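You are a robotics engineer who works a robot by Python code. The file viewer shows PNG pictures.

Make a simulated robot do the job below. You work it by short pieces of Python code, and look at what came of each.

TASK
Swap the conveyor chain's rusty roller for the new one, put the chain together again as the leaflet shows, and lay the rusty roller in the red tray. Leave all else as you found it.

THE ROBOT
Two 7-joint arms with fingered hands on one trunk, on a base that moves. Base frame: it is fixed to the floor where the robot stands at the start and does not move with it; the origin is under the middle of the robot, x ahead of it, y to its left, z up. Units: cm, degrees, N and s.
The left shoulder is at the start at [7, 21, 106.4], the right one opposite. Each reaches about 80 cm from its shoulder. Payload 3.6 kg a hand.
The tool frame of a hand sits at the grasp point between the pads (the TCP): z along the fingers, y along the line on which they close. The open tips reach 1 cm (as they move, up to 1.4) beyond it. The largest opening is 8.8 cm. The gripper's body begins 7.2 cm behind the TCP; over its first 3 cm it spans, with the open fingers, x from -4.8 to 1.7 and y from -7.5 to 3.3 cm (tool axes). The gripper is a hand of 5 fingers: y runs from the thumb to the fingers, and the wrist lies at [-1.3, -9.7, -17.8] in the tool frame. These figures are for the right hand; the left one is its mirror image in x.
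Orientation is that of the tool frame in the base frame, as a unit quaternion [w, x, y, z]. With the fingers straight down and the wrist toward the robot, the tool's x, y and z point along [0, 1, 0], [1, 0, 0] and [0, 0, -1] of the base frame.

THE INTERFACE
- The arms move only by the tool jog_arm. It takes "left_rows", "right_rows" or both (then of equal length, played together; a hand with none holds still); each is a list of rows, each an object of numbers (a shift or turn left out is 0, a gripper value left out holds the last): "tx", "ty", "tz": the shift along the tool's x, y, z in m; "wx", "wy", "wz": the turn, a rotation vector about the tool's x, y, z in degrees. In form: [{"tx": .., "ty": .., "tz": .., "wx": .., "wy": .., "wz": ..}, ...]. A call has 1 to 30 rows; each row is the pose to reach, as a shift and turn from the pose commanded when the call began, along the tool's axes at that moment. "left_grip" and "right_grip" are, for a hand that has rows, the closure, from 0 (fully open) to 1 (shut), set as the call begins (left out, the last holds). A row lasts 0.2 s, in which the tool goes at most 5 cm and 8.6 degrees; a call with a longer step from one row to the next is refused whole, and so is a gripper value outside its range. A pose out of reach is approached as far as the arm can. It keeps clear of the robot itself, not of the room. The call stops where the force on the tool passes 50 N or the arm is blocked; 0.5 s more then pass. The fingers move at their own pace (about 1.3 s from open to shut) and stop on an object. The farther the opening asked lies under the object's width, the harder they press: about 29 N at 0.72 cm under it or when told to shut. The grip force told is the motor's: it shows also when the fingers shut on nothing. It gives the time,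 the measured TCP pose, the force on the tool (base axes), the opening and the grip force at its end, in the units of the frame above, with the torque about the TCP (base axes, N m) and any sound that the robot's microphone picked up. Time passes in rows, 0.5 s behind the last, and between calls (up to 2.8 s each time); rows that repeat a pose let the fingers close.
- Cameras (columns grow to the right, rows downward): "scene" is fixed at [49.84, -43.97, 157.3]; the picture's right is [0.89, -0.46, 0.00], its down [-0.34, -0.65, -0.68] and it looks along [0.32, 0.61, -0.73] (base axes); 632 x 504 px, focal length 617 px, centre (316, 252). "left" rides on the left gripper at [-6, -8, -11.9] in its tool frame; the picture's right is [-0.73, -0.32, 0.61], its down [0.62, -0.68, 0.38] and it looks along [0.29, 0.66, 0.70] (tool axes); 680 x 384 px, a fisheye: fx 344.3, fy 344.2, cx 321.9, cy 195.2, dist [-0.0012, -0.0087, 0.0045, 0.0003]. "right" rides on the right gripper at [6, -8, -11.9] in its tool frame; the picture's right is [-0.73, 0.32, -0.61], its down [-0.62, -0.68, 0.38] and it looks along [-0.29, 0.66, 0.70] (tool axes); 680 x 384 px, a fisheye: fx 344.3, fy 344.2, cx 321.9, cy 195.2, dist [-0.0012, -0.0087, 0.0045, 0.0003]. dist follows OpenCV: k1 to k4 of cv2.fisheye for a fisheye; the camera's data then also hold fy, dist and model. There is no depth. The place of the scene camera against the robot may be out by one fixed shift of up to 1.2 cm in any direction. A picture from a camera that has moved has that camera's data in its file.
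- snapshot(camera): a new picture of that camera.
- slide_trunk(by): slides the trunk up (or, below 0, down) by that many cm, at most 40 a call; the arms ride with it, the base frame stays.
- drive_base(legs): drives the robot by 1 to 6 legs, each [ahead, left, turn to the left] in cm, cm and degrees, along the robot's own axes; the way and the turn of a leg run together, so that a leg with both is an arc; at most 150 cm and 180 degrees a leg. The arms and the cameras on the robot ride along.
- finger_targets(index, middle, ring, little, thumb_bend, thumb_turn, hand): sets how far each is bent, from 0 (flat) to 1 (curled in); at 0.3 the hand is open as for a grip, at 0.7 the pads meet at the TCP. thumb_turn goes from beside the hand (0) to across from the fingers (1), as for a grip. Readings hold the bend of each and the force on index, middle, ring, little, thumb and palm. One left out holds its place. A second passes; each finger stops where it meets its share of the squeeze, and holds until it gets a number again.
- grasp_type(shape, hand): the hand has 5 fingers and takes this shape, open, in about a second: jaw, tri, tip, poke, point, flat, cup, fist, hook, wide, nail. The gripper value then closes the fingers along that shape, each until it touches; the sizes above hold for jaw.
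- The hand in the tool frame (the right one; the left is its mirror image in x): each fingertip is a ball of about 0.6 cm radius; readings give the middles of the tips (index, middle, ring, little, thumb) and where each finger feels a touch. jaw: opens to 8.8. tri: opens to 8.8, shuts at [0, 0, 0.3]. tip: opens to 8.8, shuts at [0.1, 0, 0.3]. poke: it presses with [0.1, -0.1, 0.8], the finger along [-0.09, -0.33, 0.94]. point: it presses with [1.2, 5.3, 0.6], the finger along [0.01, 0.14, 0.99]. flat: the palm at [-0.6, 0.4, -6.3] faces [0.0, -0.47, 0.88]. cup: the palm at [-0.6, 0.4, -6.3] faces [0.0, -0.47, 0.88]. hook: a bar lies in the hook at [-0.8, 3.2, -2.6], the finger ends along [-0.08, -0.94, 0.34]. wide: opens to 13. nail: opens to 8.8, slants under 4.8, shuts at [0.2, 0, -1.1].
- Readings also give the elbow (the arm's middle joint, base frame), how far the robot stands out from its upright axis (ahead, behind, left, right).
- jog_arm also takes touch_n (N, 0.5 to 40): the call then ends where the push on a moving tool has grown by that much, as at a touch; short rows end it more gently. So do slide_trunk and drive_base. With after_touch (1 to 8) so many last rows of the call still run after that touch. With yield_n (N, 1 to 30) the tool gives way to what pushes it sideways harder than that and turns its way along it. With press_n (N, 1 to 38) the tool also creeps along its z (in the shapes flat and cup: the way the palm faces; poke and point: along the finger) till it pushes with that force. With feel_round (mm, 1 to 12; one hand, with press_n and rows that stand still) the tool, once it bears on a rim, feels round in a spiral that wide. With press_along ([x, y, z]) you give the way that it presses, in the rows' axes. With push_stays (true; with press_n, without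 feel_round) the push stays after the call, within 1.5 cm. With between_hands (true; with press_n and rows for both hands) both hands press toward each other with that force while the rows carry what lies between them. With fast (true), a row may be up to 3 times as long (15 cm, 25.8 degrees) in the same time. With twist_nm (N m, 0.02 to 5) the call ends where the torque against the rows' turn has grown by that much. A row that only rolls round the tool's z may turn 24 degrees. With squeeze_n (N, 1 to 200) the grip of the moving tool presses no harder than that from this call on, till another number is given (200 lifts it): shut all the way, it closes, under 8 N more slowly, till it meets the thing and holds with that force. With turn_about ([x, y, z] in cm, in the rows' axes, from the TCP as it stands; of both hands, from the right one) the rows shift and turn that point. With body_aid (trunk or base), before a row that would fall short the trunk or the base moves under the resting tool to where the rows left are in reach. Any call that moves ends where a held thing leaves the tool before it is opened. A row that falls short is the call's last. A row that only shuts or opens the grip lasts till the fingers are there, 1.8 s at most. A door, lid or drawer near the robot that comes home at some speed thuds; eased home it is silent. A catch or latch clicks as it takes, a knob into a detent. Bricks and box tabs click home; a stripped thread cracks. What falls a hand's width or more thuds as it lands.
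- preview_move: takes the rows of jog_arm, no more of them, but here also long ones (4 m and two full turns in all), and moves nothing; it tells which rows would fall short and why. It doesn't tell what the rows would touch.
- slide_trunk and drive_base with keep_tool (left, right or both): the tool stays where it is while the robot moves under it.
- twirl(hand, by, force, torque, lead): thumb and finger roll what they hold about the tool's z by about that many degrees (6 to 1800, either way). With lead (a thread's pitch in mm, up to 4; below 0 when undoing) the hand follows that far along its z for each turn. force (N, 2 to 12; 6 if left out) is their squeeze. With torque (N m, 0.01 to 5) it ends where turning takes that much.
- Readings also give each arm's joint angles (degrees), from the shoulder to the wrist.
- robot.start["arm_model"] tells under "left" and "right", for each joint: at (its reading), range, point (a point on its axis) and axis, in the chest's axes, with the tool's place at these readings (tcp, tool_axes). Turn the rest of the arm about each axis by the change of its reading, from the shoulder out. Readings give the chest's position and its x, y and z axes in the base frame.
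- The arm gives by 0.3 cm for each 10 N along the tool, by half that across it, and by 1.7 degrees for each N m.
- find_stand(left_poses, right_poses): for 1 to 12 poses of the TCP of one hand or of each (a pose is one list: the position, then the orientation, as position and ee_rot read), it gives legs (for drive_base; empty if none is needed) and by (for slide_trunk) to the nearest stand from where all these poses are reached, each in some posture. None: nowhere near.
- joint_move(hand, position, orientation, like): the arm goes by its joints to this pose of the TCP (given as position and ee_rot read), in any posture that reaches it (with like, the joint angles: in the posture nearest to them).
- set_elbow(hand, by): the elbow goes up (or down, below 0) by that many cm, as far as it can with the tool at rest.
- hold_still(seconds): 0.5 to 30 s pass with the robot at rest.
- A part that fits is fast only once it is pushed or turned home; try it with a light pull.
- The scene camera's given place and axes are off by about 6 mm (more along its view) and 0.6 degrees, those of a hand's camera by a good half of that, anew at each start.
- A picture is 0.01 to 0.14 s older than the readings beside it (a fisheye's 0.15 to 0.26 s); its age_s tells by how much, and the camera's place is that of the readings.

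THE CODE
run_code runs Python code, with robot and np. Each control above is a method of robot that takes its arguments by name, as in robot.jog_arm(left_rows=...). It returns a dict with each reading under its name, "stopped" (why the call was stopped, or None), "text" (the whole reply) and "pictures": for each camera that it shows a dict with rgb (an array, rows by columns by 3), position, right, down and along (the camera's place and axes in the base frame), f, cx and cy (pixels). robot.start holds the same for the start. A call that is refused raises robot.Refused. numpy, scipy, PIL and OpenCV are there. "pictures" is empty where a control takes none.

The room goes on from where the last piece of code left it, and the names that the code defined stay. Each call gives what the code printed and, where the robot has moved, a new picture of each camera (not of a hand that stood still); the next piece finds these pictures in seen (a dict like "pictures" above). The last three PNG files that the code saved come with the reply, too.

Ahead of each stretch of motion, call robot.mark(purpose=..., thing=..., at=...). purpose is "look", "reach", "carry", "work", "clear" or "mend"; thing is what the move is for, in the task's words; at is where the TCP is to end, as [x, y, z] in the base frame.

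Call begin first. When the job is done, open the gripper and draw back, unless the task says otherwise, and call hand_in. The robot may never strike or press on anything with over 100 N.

Request:
begin()

```text
The code runs in /workdir/runs/start0.
time: 0.0
left_position: [51.39, 23.94, 103.57]
left_ee_rot: [0.0, 0.708, 0.707, 0.0]
left_contact_force: [0.8, 0.2, 0.0]
left_moment: [-0.01, 0.01, 0.03]
left_gripper_width: 8.75
left_grasp_force: 0.2
left_shape: jaw
left_bend: [0.3, 0.3, 0.3, 0.3, 0.3, 0.97]
left_finger forces: [0.1, 0.0, 0.1, 0.1, 0.0, 0.0]
left_fingertips: [[-0.46, 4.85, 0.16], [0.92, 4.98, 0.29], [2.33, 5.03, -0.05], [3.6, 4.78, -1.54], [-0.01, -5.0, 0.05]]
left_joint angles: [115.1, 60.9, -91.9, 112.9, 79.7, -80.9, 53.0]
left_elbow: [22.98, 46.62, 114.08]
right_position: [52.95, -19.17, 103.66]
right_ee_rot: [0.0, 0.708, 0.706, 0.0]
right_contact_force: [-0.9, -0.3, 0.2]
right_moment: [-0.01, 0.02, -0.01]
right_gripper_width: 8.75
right_grasp_force: 0.1
right_shape: jaw
right_bend: [0.3, 0.3, 0.3, 0.3, 0.3, 0.97]
right_finger forces: [0.1, 0.0, 0.0, 0.0, 0.0, 0.0]
right_fingertips: [[0.58, 4.9, 0.19], [-0.89, 4.98, 0.25], [-2.36, 4.98, -0.01], [-3.64, 4.77, -1.57], [0.03, -5.01, 0.08]]
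right_joint angles: [115.2, 52.2, -93.0, 110.0, -101.2, 80.9, -121.2]
right_elbow: [26.04, -43.53, 115.3]
trunk travel left (down, up): [-60.0, 34.0]
robot x, y, heading: [0.05, -0.0, 0.1]
stands out: [59.4, 26.7, 53.0, 50.0]
chest position: [0.34, 0.09, 106.35]
chest axes: [[1.0, 0.0, -0.0027], [0.0, 1.0, -0.0002], [0.0027, 0.0002, 1.0]]
at 0 s; pictures: scene, right, left
```

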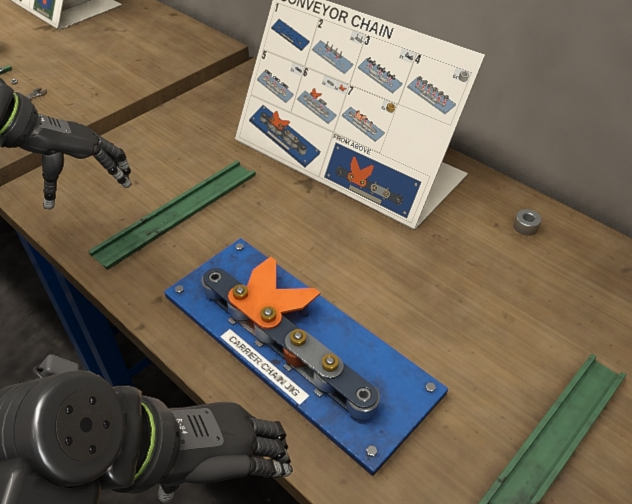

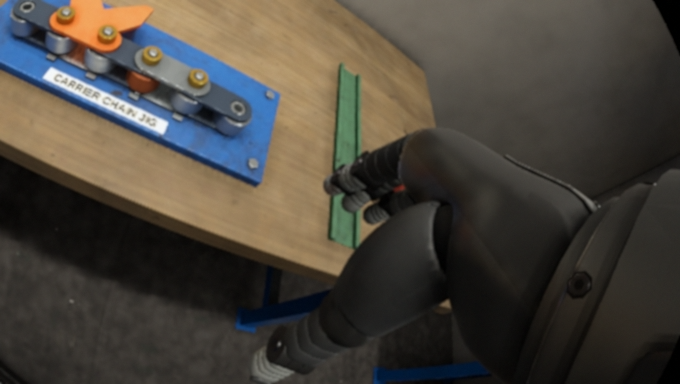

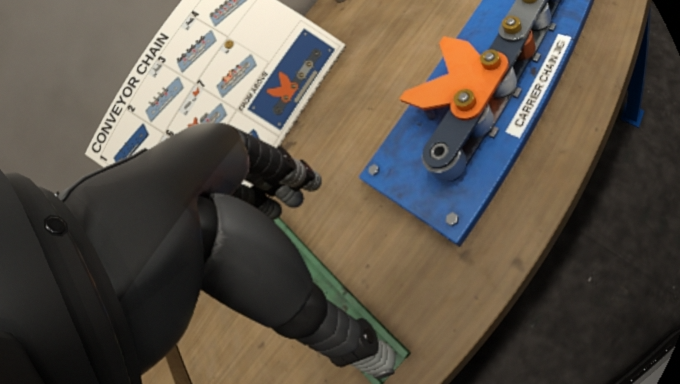

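```python
from PIL import Image
import cv2, os
print(os.getcwd())
print(robot.start.keys())
P=robot.start['pictures']
for k,v in P.items():
    print(k,{a:(b if a!='rgb' else b.shape) for a,b in v.items()})
def crop(img,box,s,name):
    im=Image.fromarray(np.asarray(img).astype(np.uint8)).crop(box)
    im=im.resize((int(im.width*s),int(im.height*s)),Image.LANCZOS); im.save(name)
crop(P['scene']['rgb'],(225,0,495,235),4.5,'a.png')
crop(P['scene']['rgb'],(155,225,455,480),4,'b.png')
crop(P['left']['rgb'],(70,0,360,180),4.5,'c.png')
print(robot.start['arm_model'])
```

```text
/workdir/runs/start0
dict_keys(['stopped', 'text', 'time', 'left_position', 'left_ee_rot', 'left_contact_force', 'left_moment', 'left_gripper_width', 'left_grasp_force', 'left_shape', 'left_bend', 'left_finger forces', 'left_fingertips', 'left_joint angles', 'left_elbow', 'right_position', 'right_ee_rot', 'right_contact_force', 'right_moment', 'right_gripper_width', 'right_grasp_force', 'right_shape', 'right_bend', 'right_finger forces', 'right_fingertips', 'right_joint angles', 'right_elbow', 'trunk travel left (down, up)', 'robot x, y, heading', 'stands out', 'chest position', 'chest axes', 'pictures', 'arm_model'])
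scene {'position': array([ 49.84, -43.97, 157.3 ]), 'right': array([ 0.8865, -0.4628,  0.    ]), 'down': array([-0.3381, -0.6476, -0.6828]), 'along': array([ 0.316 ,  0.6053, -0.7306]), 'f': 616.8, 'cx': 316.0, 'cy': 252.0, 'age_s': 0.106, 'rgb': (504, 632, 3)}
right {'position': array([ 45.01, -12.99, 115.65]), 'right': array([ 0.3232, -0.7251,  0.608 ]), 'down': array([-0.6802, -0.6247, -0.3834]), 'along': array([ 0.6579, -0.2896, -0.6951]), 'f': 344.3, 'cx': 321.9, 'cy': 195.2, 'fy': 344.2, 'dist': array([-0.0012, -0.0087,  0.0045,  0.0003]), 'model': 'fisheye', 'age_s': 0.243, 'rgb': (384, 680, 3)}
left {'position': array([ 43.61,  18.05, 115.6 ]), 'right': array([-0.3219, -0.7263, -0.6074]), 'down': array([-0.6824,  0.6227, -0.3829]), 'along': array([ 0.6563,  0.2911, -0.6961]), 'f': 344.3, 'cx': 321.9, 'cy': 195.2, 'fy': 344.2, 'dist': array([-0.0012, -0.0087,  0.0045,  0.0003]), 'model': 'fisheye', 'age_s': 0.227, 'rgb': (384, 680, 3)}
{'left': {'at': [115.12, 60.87, -91.89, 112.93, 79.72, -80.93, 52.99], 'range': [[-66.0, 170.0], [-23.0, 147.0], [-147.0, 147.0], [2.0, 144.0], [-164.0, 164.0], [-81.0, 81.0], [-172.0, 172.0]], 'point': [[6.71, 14.22, 0.04], [6.71, 21.01, 0.04], [10.77, 29.05, 1.95], [22.56, 46.39, 7.42], [29.95, 40.83, 10.55], [41.21, 25.22, 15.2], [44.54, 25.21, 10.82]], 'axis': [[0.0, -1.0, -0.0002], [-0.427, -0.0002, 0.9043], [-0.4402, -0.8735, -0.208], [0.4007, 0.0163, -0.9161], [-0.5685, 0.7885, -0.2347], [-0.6355, -0.6021, -0.4834], [-0.6055, 0.0001, 0.7958]], 'slides': [False, False, False, False, False, False, False], 'tcp': [50.98, 23.95, -2.54], 'tool_axes': [[0.0, 1.0, -0.0002], [1.0, 0.0, 0.0046], [0.0046, -0.0002, -1.0]]}, 'right': {'at': [115.19, 52.23, -92.96, 110.03, -101.2, 80.93, -121.17], 'range': [[-66.0, 170.0], [-23.0, 147.0],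 [-147.0, 147.0], [2.0, 144.0], [-164.0, 164.0], [-81.0, 81.0], [-172.0, 172.0]], 'point': [[6.71, -14.26, 0.03], [6.71, -21.05, 0.03], [11.81, -28.32, 2.44], [25.84, -43.52, 8.91], [32.76, -37.19, 11.64], [42.69, -20.45, 15.28], [46.02, -20.45, 10.9]], 'axis': [[0.0, -1.0, -0.0002], [0.428, 0.0002, -0.9038], [0.5536, -0.7905, 0.262], [-0.3906, 0.0315, 0.92], [0.5015, 0.8454, 0.184], [-0.6814, 0.517, -0.5181], [0.6055, 0.0005, -0.7959]], 'slides': [False, False, False, False, False, False, False], 'tcp': [52.46, -19.18, -2.46], 'tool_axes': [[-0.0008, 1.0, 0.0], [1.0, 0.0008, 0.0046], [0.0046, 0.0001, -1.0]]}}
at 0 s; pictures: a.png, b.png, c.png
```

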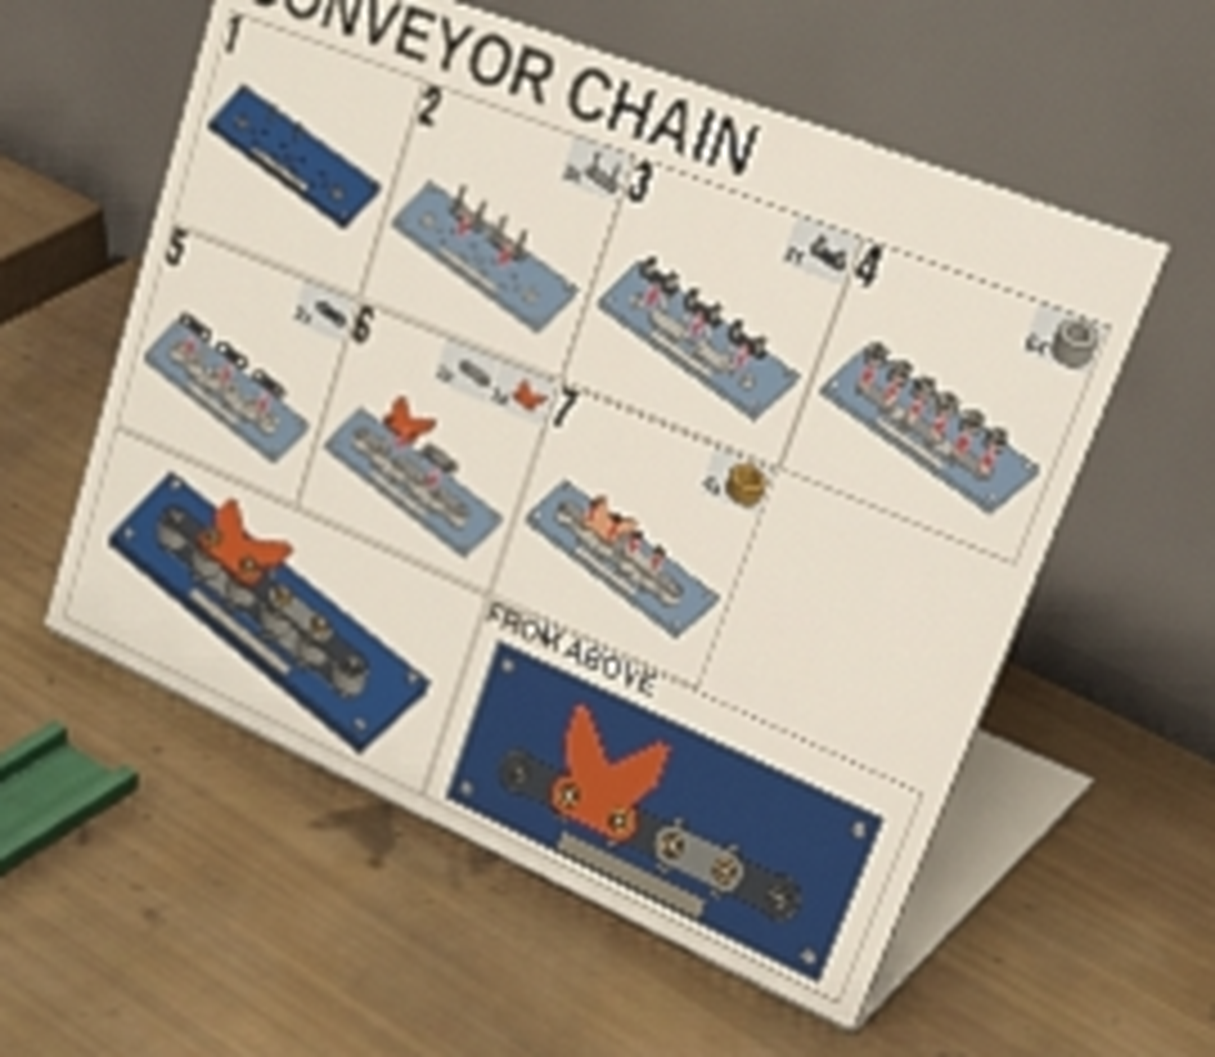

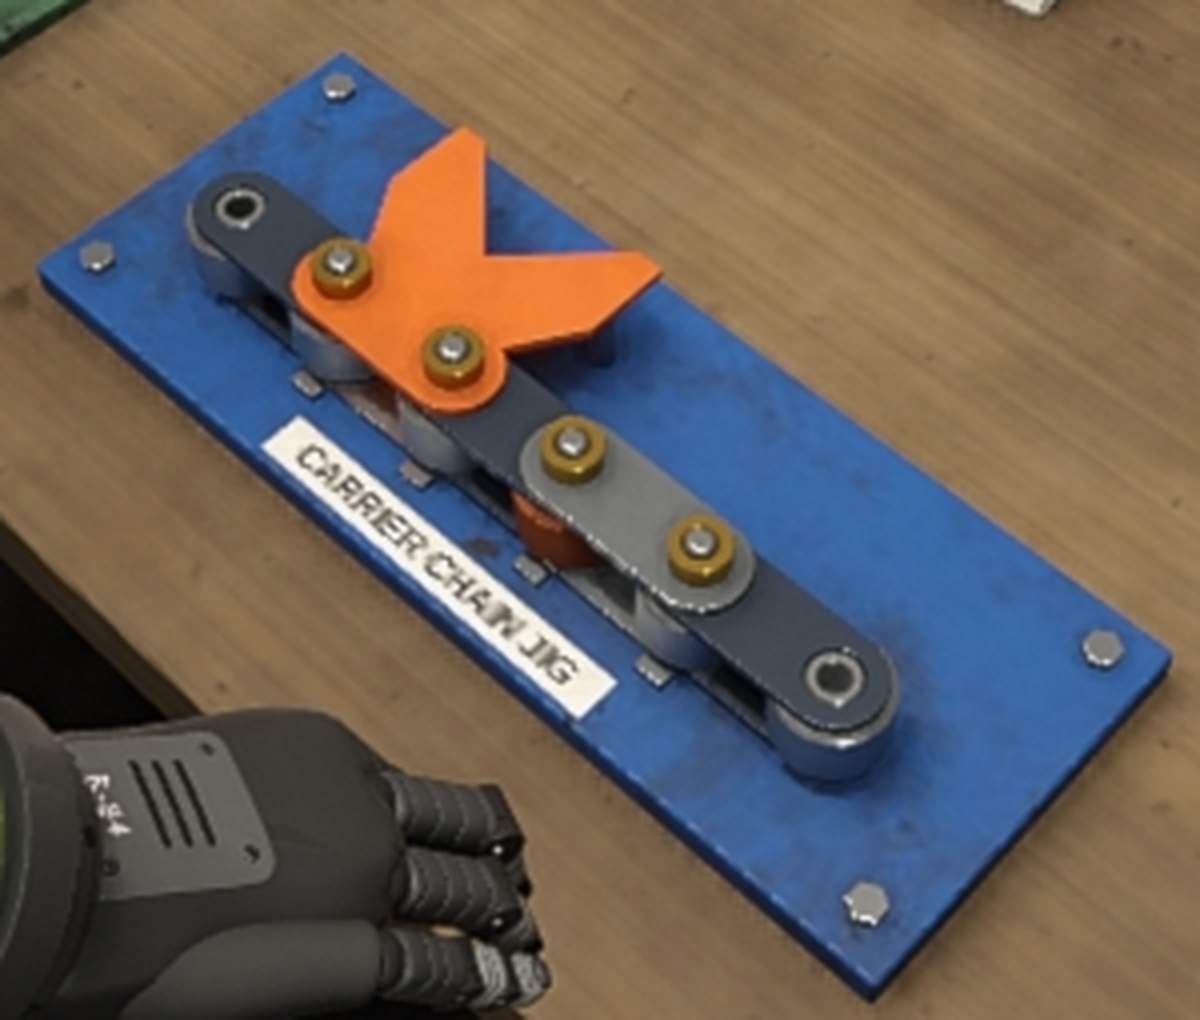

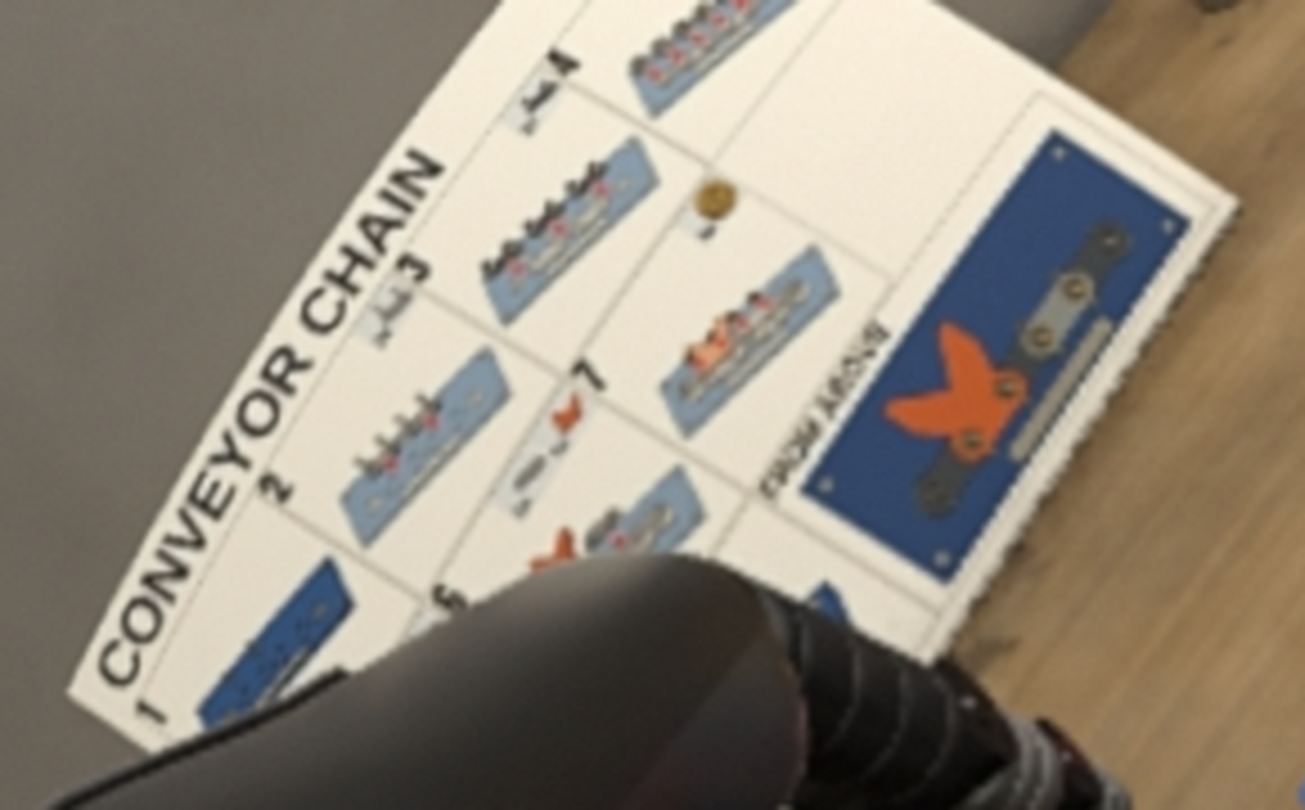

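```python
from scipy.spatial.transform import Rotation as Rot
from scipy.optimize import least_squares
def ray(c,u,v):
    if c.get('model')=='fisheye':
        x=(u-c['cx'])/c['f']; y=(v-c['cy'])/c['fy']; td=np.hypot(x,y); k=c['dist']; t=td
        for _ in range(10): t=td/(1+k[0]*t**2+k[1]*t**4+k[2]*t**6+k[3]*t**8)
        d=np.array([np.sin(t)*x/max(td,1e-9),np.sin(t)*y/max(td,1e-9),np.cos(t)])
    else:
        d=np.array([(u-c['cx'])/c['f'],(v-c['cy'])/c['f'],1.]); d/=np.linalg.norm(d)
    return np.array(c['position'],float), d[0]*np.array(c['right'])+d[1]*np.array(c['down'])+d[2]*np.array(c['along'])
def proj(c,X):
    X=np.asarray(X,float)-c['position']
    x=X@c['right']; y=X@c['down']; z=X@c['along']
    if c.get('model')=='fisheye':
        r=np.hypot(x,y); t=np.arctan2(r,z); k=c['dist']
        td=t*(1+k[0]*t**2+k[1]*t**4+k[2]*t**6+k[3]*t**8)
        return np.stack([c['cx']+c['f']*td*x/np.maximum(r,1e-9),c['cy']+c['fy']*td*y/np.maximum(r,1e-9)],-1)
    return np.stack([c['cx']+c['f']*x/z,c['cy']+c['f']*y/z],-1)
def onz(c,u,v,z):
    o,d=ray(c,u,v); return o+d*(z-o[2])/d[2]
def tri(obs):
    A=np.zeros((3,3));b=np.zeros(3)
    for c,u,v in obs:
        o,d=ray(c,u,v); M=np.eye(3)-np.outer(d,d); A+=M;b+=M@o
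    X=np.linalg.solve(A,b)
    return X,[np.round(proj(c,X)-[u,v],1) for c,u,v in obs]
def zoom(c,box,s,name,pts=None,grid=10):
    img=np.asarray(c['rgb']).astype(np.uint8)
    x0,y0,x1,y1=box
    im=cv2.resize(img[y0:y1,x0:x1],None,fx=s,fy=s,interpolation=cv2.INTER_CUBIC)
    if grid:
        for x in range((x0//grid+1)*grid,x1,grid):
            X=int((x-x0+.5)*s); cv2.line(im,(X,0),(X,8),(255,255,0),1)
            if x%(2*grid)==0: cv2.putText(im,str(x),(X-14,22),0,0.45,(255,255,0),1)
        for y in range((y0//grid+1)*grid,y1,grid):
            Y=int((y-y0+.5)*s); cv2.line(im,(0,Y),(8,Y),(255,255,0),1)
            if y%(2*grid)==0: cv2.putText(im,str(y),(10,Y+4),0,0.45,(255,255,0),1)
    if pts is not None:
        for p in pts:
            u,v=proj(c,p); cv2.drawMarker(im,(int((u-x0+.5)*s),int((v-y0+.5)*s)),(0,255,0),cv2.MARKER_CROSS,9,1)
    Image.fromarray(im).save(name); return im
S0=robot.start['pictures']
zoom(S0['right'],(0,0,290,190),5,'a.png')
zoom(S0['left'],(350,0,610,250),5,'b.png')
zoom(S0['right'],(300,50,460,260),5,'c.png')
```

```text
at 0 s; pictures: a.png, b.png, c.png
```

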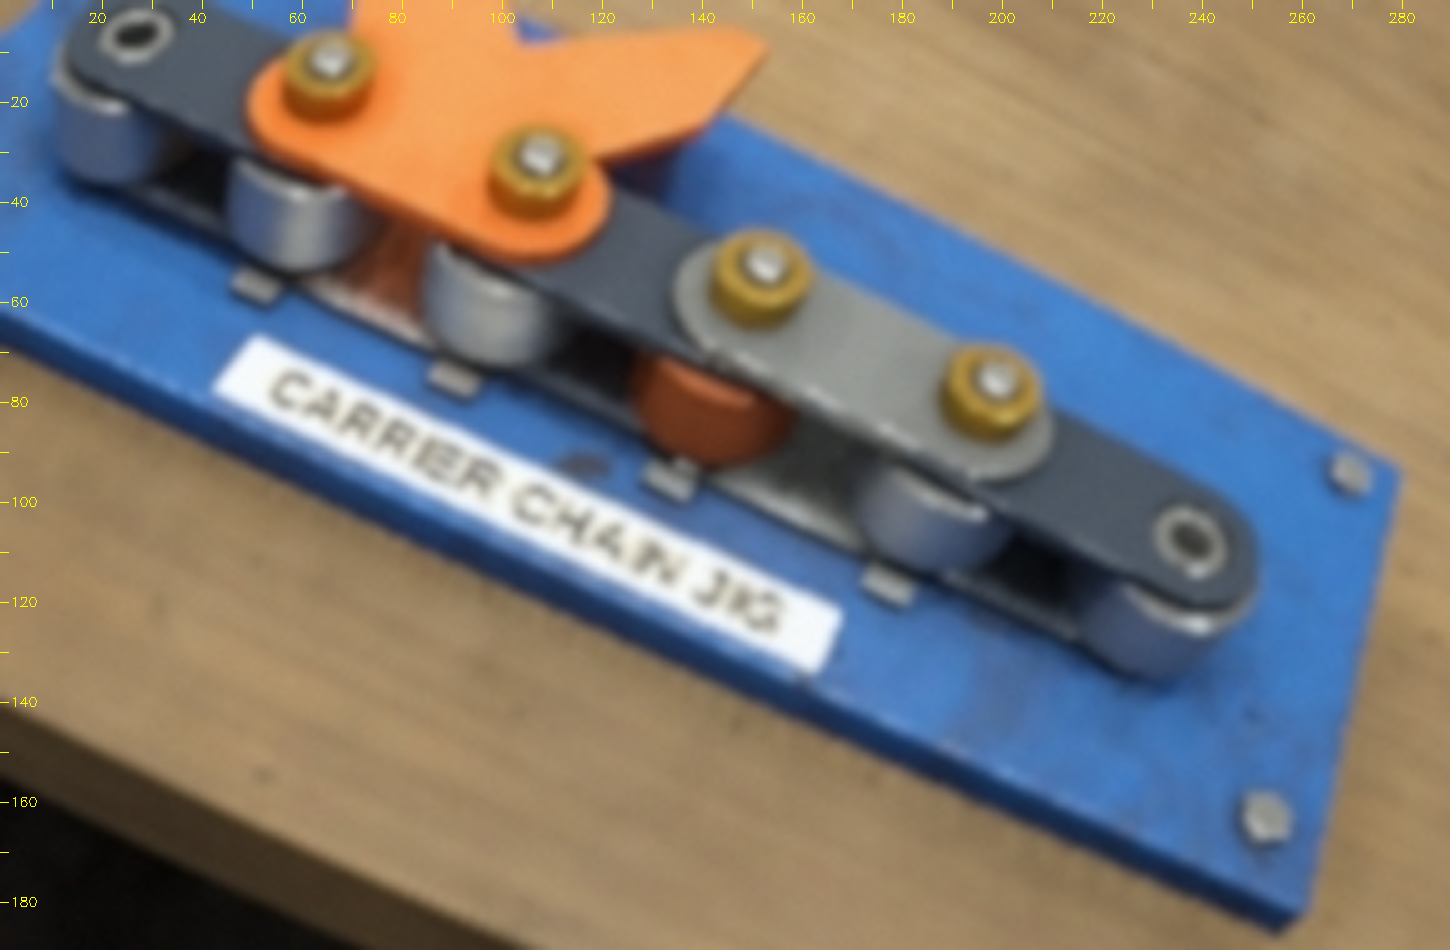

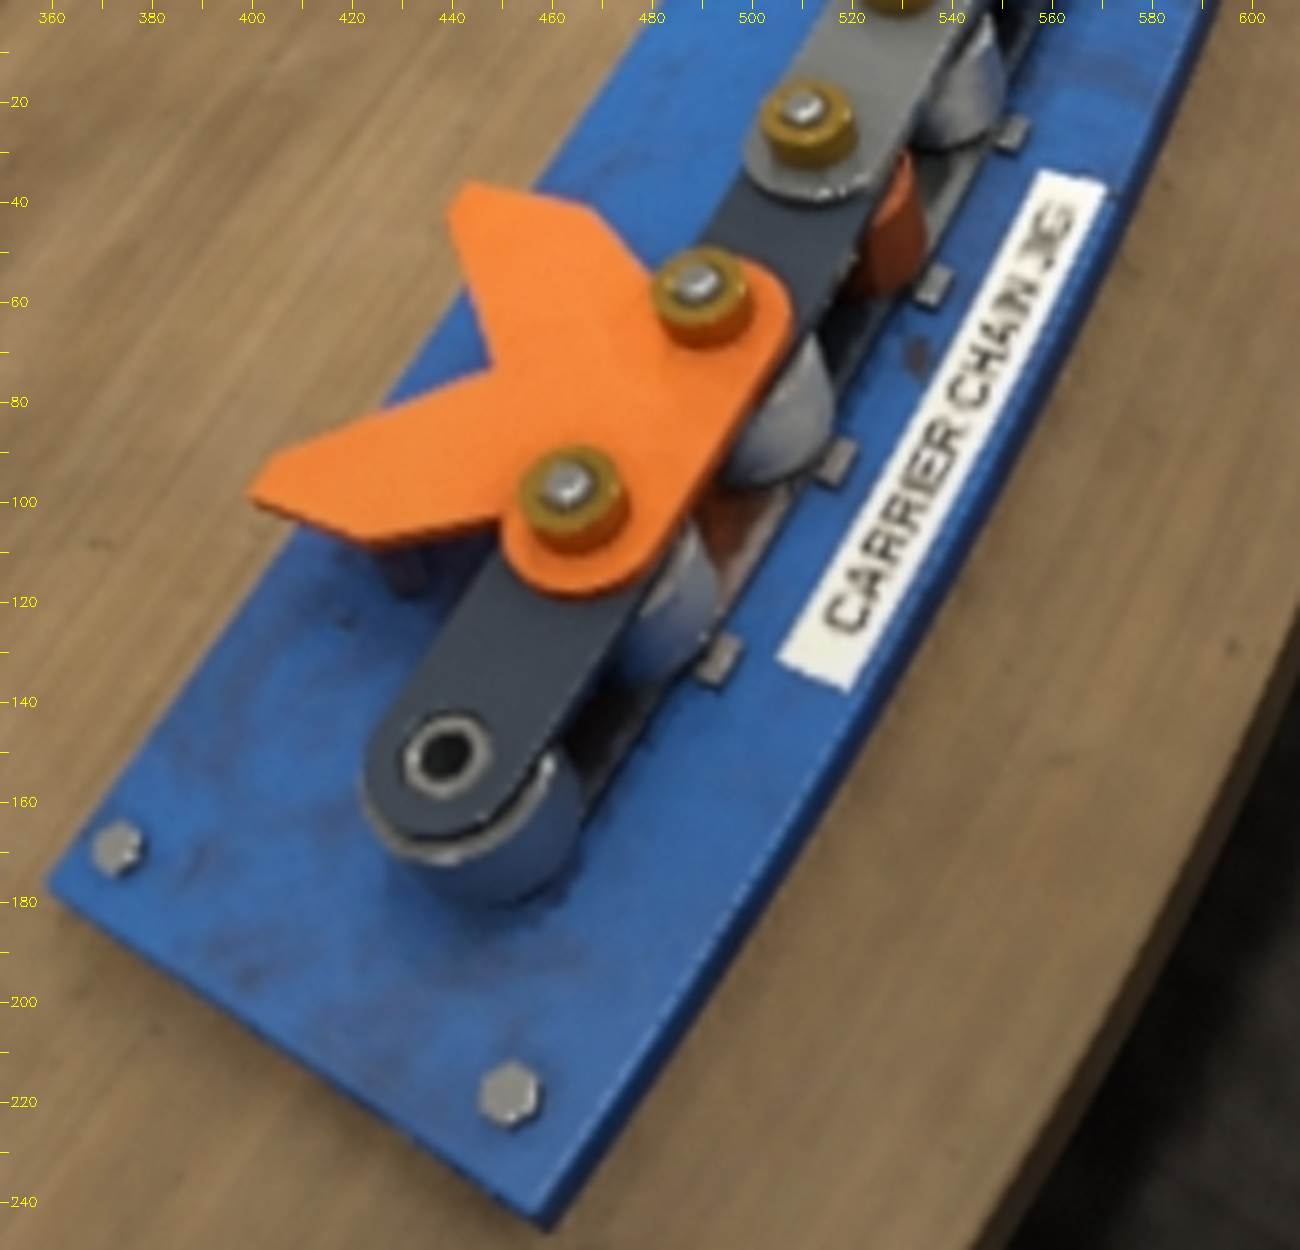

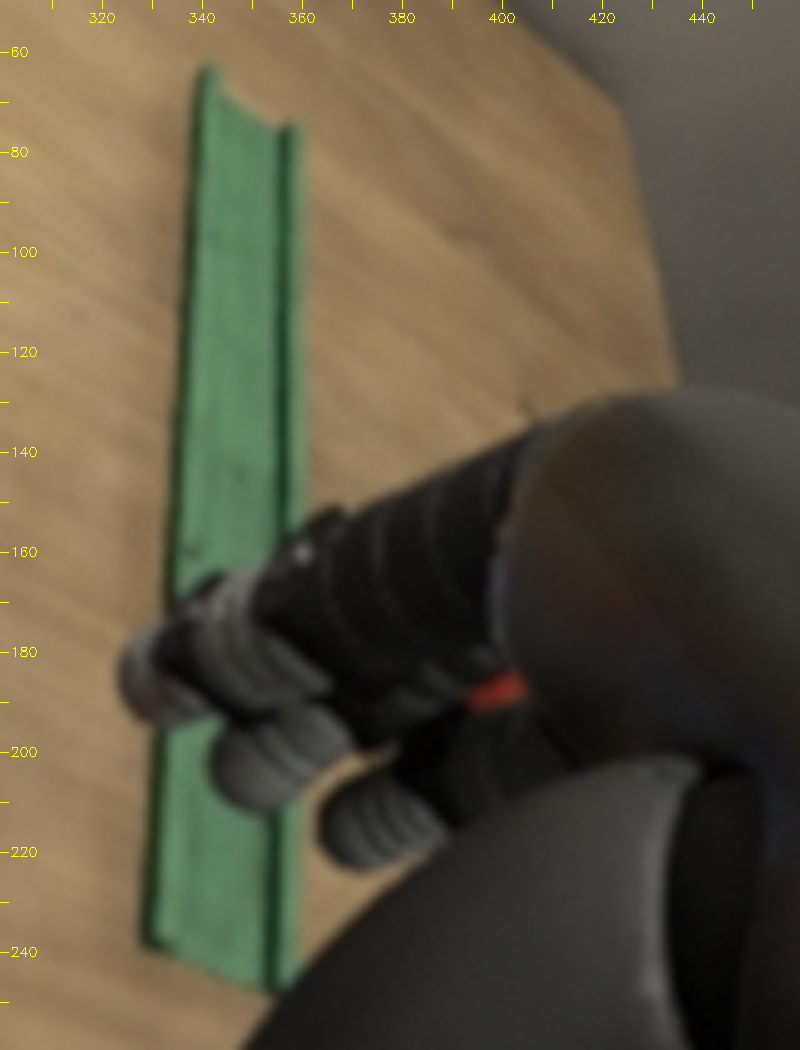

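```python
zoom(S0['scene'],(160,230,330,380),8,'a.png')
zoom(S0['scene'],(280,320,450,480),8,'b.png')
zoom(S0['scene'],(495,195,560,250),14,'c.png')
```

```text
at 0 s; pictures: a.png, b.png, c.png
```

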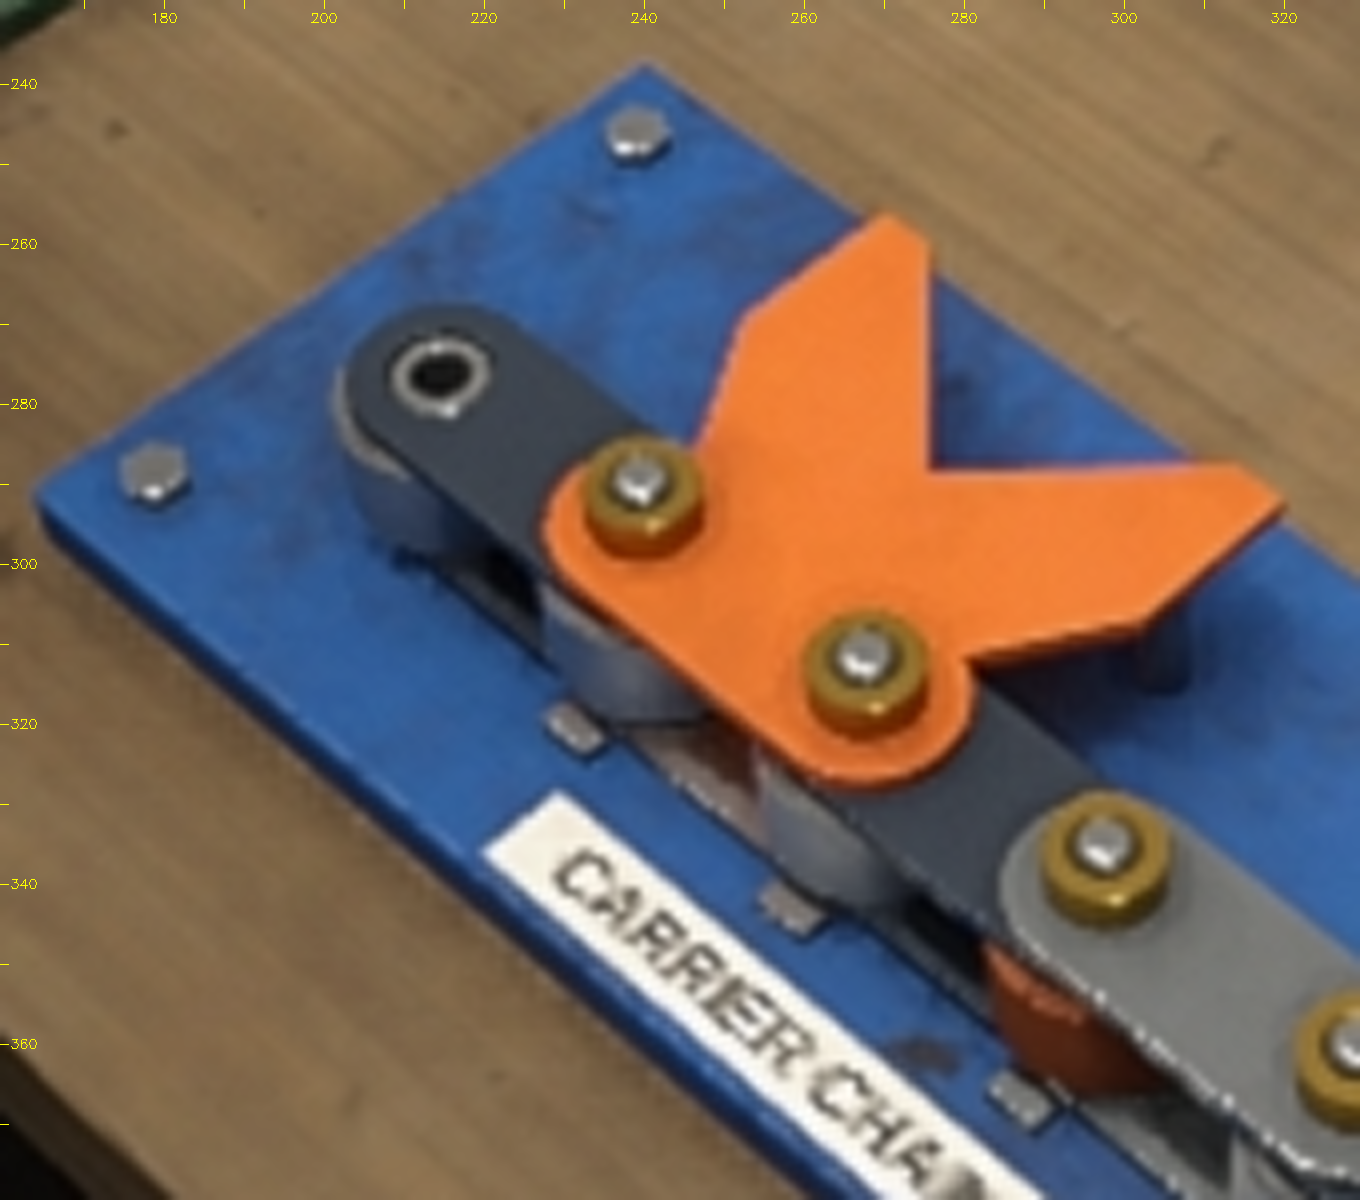

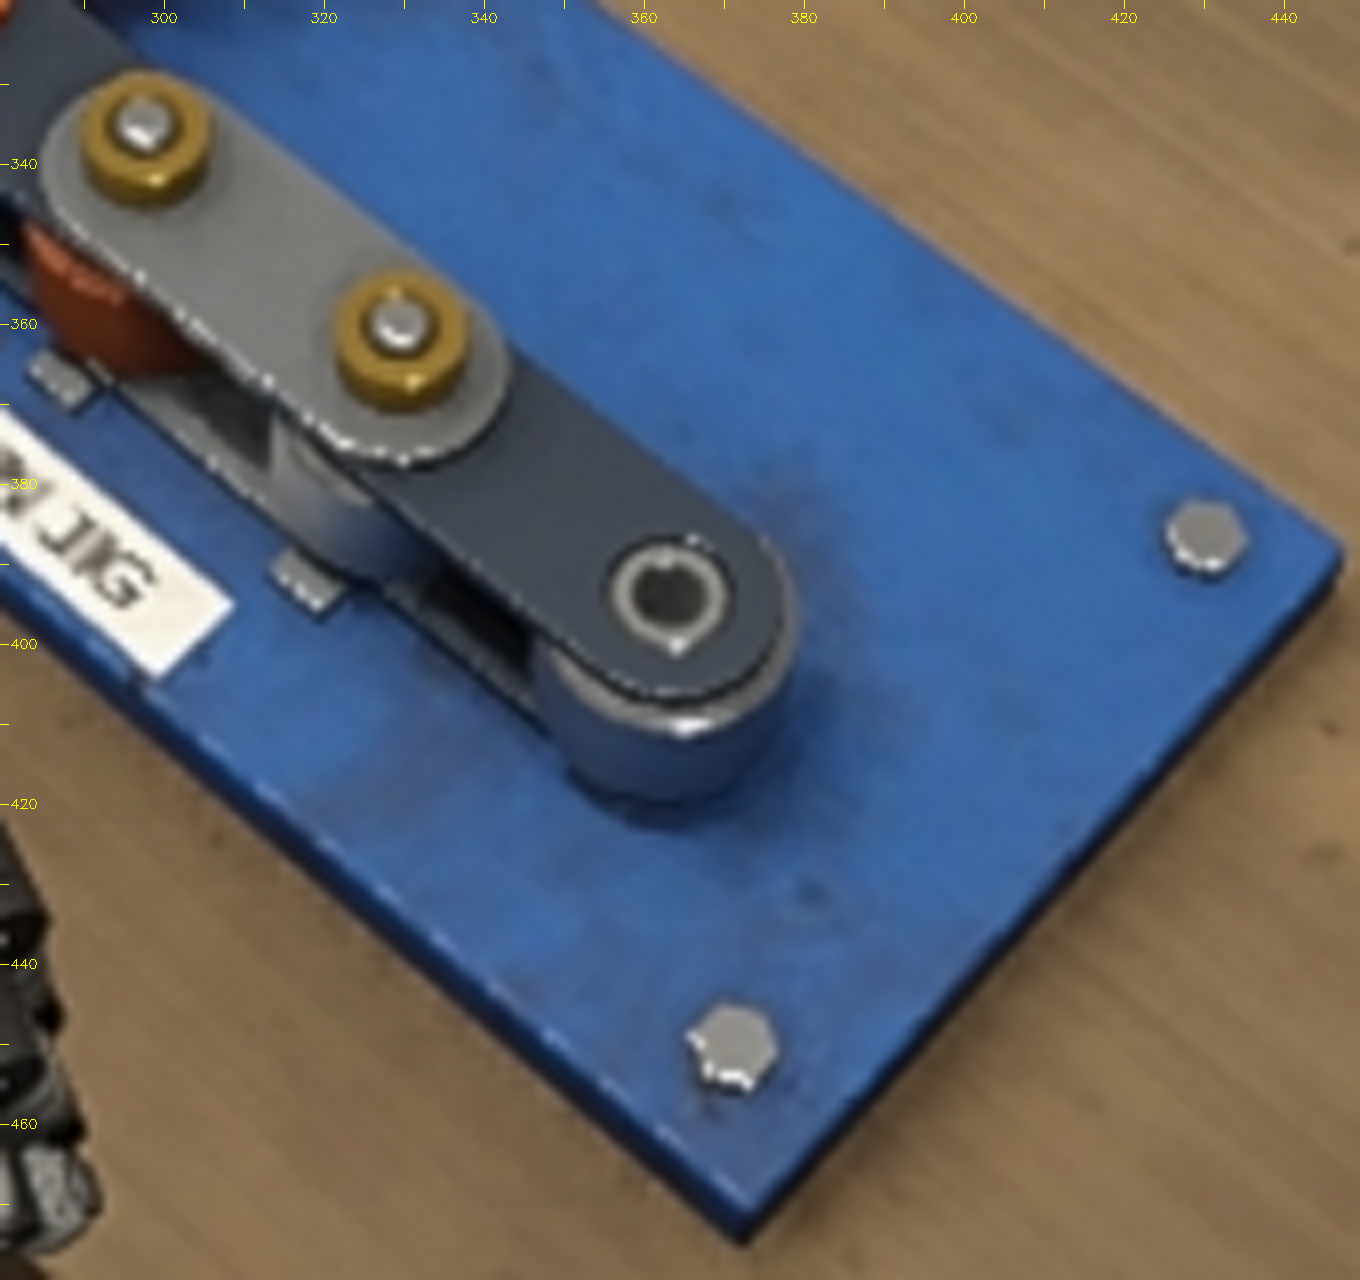

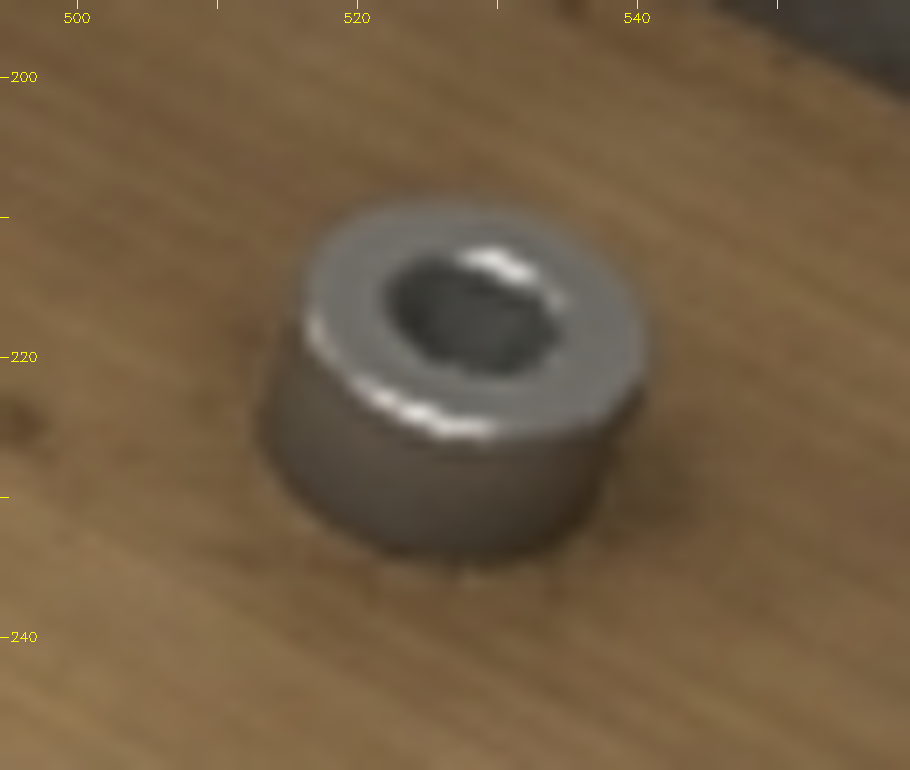

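```python
obs0={'scene':dict(BL=(239.1,246.0),FL=(178.75,288.25),b0=(214.5,276.4),p1=(239.6,289.25),p2=(267.75,311.25),p3=(297.5,334.5),p4=(329.6,359.4),b5=(363,393.75),BR=(430.25,386.25),FR=(371.1,449.9),notch=(275.75,288.25),tipR=(319.9,292.4),tipL=(270.5,256)),
'right':dict(b0=(26.7,6.3),p1=(65.7,11.5),p2=(107.7,30.5),p3=(152.7,51.9),p4=(198.9,75.1),b5=(237.5,107.7),BR=(269.5,93.9),FR=(252.9,162.5),notch=(103.5,7.9),tipR=(153.3,8.3)),
'left':dict(b0=(438.7,150.5),p1=(462.9,95.9),p2=(488.9,55.5),p3=(510.1,20.5),BL=(372.9,168.9),FL=(451.3,218.1),notch=(448.3,72.9),tipR=(443.1,35.9),tipL=(399.1,98.9))}
names=list(obs0['scene'])
X0={}
for n in names:
    X,e=tri([(S0[k],*obs0[k][n]) for k in obs0 if n in obs0[k]]); X0[n]=X; print(n,X.round(2),e)
def adj(c,p):
    # p: shift (cam axes), rotvec deg (cam axes)
    A=np.array([c['right'],c['down'],c['along']]).T
    U,_,Vt=np.linalg.svd(A);A=U@Vt
    A2=A@Rot.from_rotvec(np.radians(p[3:6])).as_matrix()
    d=dict(c); d['position']=np.array(c['position'])+A@p[:3]; d['right'],d['down'],d['along']=A2.T
    return d
def res(x):
    cs={k:adj(S0[k],x[6*i:6*i+6]) for i,k in enumerate(obs0)}
    X=x[18:].reshape(-1,3); r=[]
    for k in obs0:
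        for n,uv in obs0[k].items(): r+=list((proj(cs[k],X[names.index(n)])-uv)/0.4)
    r+=list(x[0:3]/0.7)+list(x[3:6]/0.4)+list(x[6:9]/0.22)+list(x[9:12]/0.25)+list(x[12:15]/0.22)+list(x[15:18]/0.25)
    g=lambda n:X[names.index(n)]
    for grp in (['BL','FL','BR','FR'],['p1','p2','p3','p4'],['b0','b5'],['notch','tipR','tipL']):
        z=np.array([g(n)[2] for n in grp]); r+=list((z-z.mean())/0.03)
    return np.array(r)
s=least_squares(res,np.r_[np.zeros(18),np.concatenate([X0[n] for n in names])])
print(s.cost,s.x[:18].reshape(3,6).round(2))
CP={k:s.x[6*i:6*i+6] for i,k in enumerate(obs0)}
X1=dict(zip(names,s.x[18:].reshape(-1,3)))
for n in names: print(n,X1[n].round(2))
```

```text
BL [70.94 23.61 84.23] [array([ 0.1, -0.1]), array([0.3, 0.1])]
FL [59.25 19.59 84.23] [array([ 0.2, -0.1]), array([0.3, 0.2])]
b0 [64.14 16.41 87.7 ] [array([-1. , -0.4]), array([1.6, 0.1]), array([0.1, 0.6])]
p1 [66.06 10.98 89.37] [array([-1.1,  0. ]), array([ 1.8, -0.3]), array([-0.1,  0.8])]
p2 [67.97  5.55 89.33] [array([-1.2,  0.1]), array([ 2. , -0.1]), array([-0.4,  0.7])]
p3 [69.88  0.12 89.31] [array([-1.2,  0.2]), array([ 2. , -0.2]), array([-0.4,  0.8])]
p4 [72.19 -5.01 88.65] [array([-0. ,  0.1]), array([-0. , -0.2])]
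b5 [ 74.08 -10.59  86.88] [array([-0. ,  0.3]), array([-0. , -0.4])]
BR [ 83.96 -12.2   83.46] [array([-0. ,  0.3]), array([-0. , -0.3])]
FR [ 72.09 -16.32  83.51] [array([-0.1,  0.3]), array([ 0. , -0.3])]
notch [71.04  9.68 88.21] [array([-1.3, -0. ]), array([1.9, 0.3]), array([-0.6,  0.5])]
tipR [76.44  6.09 88.19] [array([-1. , -0.5]), array([1.7, 0.5]), array([-0.2,  0.7])]
tipL [73.18 15.76 88.13] [array([-0.1,  0.3]), array([-0.4, -0.1])]
6.33318443105182 [[-0.23  0.59  0.22  0.33  0.07  0.19]
 [ 0.1  -0.07  0.06 -0.05  0.24 -0.14]
 [-0.02  0.09 -0.05 -0.06 -0.02 -0.03]]
BL [70.89 23.72 84.2 ]
FL [59.19 19.69 84.2 ]
b0 [64.22 16.46 87.55]
p1 [66.1  10.97 89.28]
p2 [67.98  5.52 89.28]
p3 [6.987e+01 8.000e-02 8.928e+01]
p4 [71.77 -5.37 89.28]
b5 [ 73.62 -10.85  87.55]
BR [ 83.35 -12.46  84.2 ]
FR [ 71.67 -16.49  84.21]
notch [71.06  9.67 88.14]
tipR [76.46  6.07 88.14]
tipL [73.07 15.83 88.13]
at 0 s; pictures: none, as the robot has not moved
```

```python
np.set_printoptions(suppress=True,precision=3,linewidth=150)
def cam(pics,k): return adj(pics[k],CP[k])
C0={k:cam(S0,k) for k in S0}
e1=X1['b5']-X1['b0']; e1[2]=0; print(np.linalg.norm(e1)/5); e1/=np.linalg.norm(e1)
e2=np.array([-e1[1],e1[0],0]); print(e1,e2,np.degrees(np.arctan2(e2[1],e2[0])))
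O=(X1['p2']+X1['p3'])/2; O[2]=0
def J(a,b,z): return O+a*e1+b*e2+np.array([0,0,z])
def toJ(X): X=np.asarray(X); return np.array([(X-O)@e1,(X-O)@e2,X[2]])
def rect(c,z,ar,br,ppc,name=None,grid=1,frame=None):
    a=np.arange(ar[0],ar[1],1/ppc); b=np.arange(br[1],br[0],-1/ppc)
    A,B=np.meshgrid(a,b)
    o,f1,f2=(O,e1,e2) if frame is None else frame
    X=o+A[...,None]*f1+B[...,None]*f2+np.array([0,0,z])
    uv=proj(c,X).astype(np.float32)
    im=cv2.remap(np.asarray(c['rgb']).astype(np.uint8),uv[...,0],uv[...,1],cv2.INTER_CUBIC)
    if grid:
        for x in np.arange(np.ceil(ar[0]/grid)*grid,ar[1],grid):
            Xp=int(round((x-ar[0])*ppc)); cv2.putText(im,'%g'%x,(Xp-6,12),0,0.4,(255,255,0),1)
            for y in np.arange(np.ceil(br[0]/grid)*grid,br[1],grid):
                Yp=int(round((br[1]-y)*ppc)); cv2.circle(im,(Xp,Yp),1,(0,255,0),-1)
        for y in np.arange(np.ceil(br[0]/grid)*grid,br[1],grid):
            cv2.putText(im,'%g'%y,(2,int((br[1]-y)*ppc)+4),0,0.4,(255,255,0),1)
    if name: Image.fromarray(im).save(name)
    return im
rect(C0['scene'],88.14,(-17,17),(-5,10),42,'a.png')
rect(C0['scene'],83.0,(-50,50),(-20,45),14,'b.png',grid=5)
ims=[rect(C0[k],88.14,(-17,17),(-5,10),36) for k in ('left','right')]
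Image.fromarray(np.vstack(ims)).save('c.png')
```

```text
5.777159477488436
[ 0.325 -0.946  0.   ] [0.946 0.325 0.   ] 18.994600629039336
at 0 s; pictures: a.png, b.png, c.png
```

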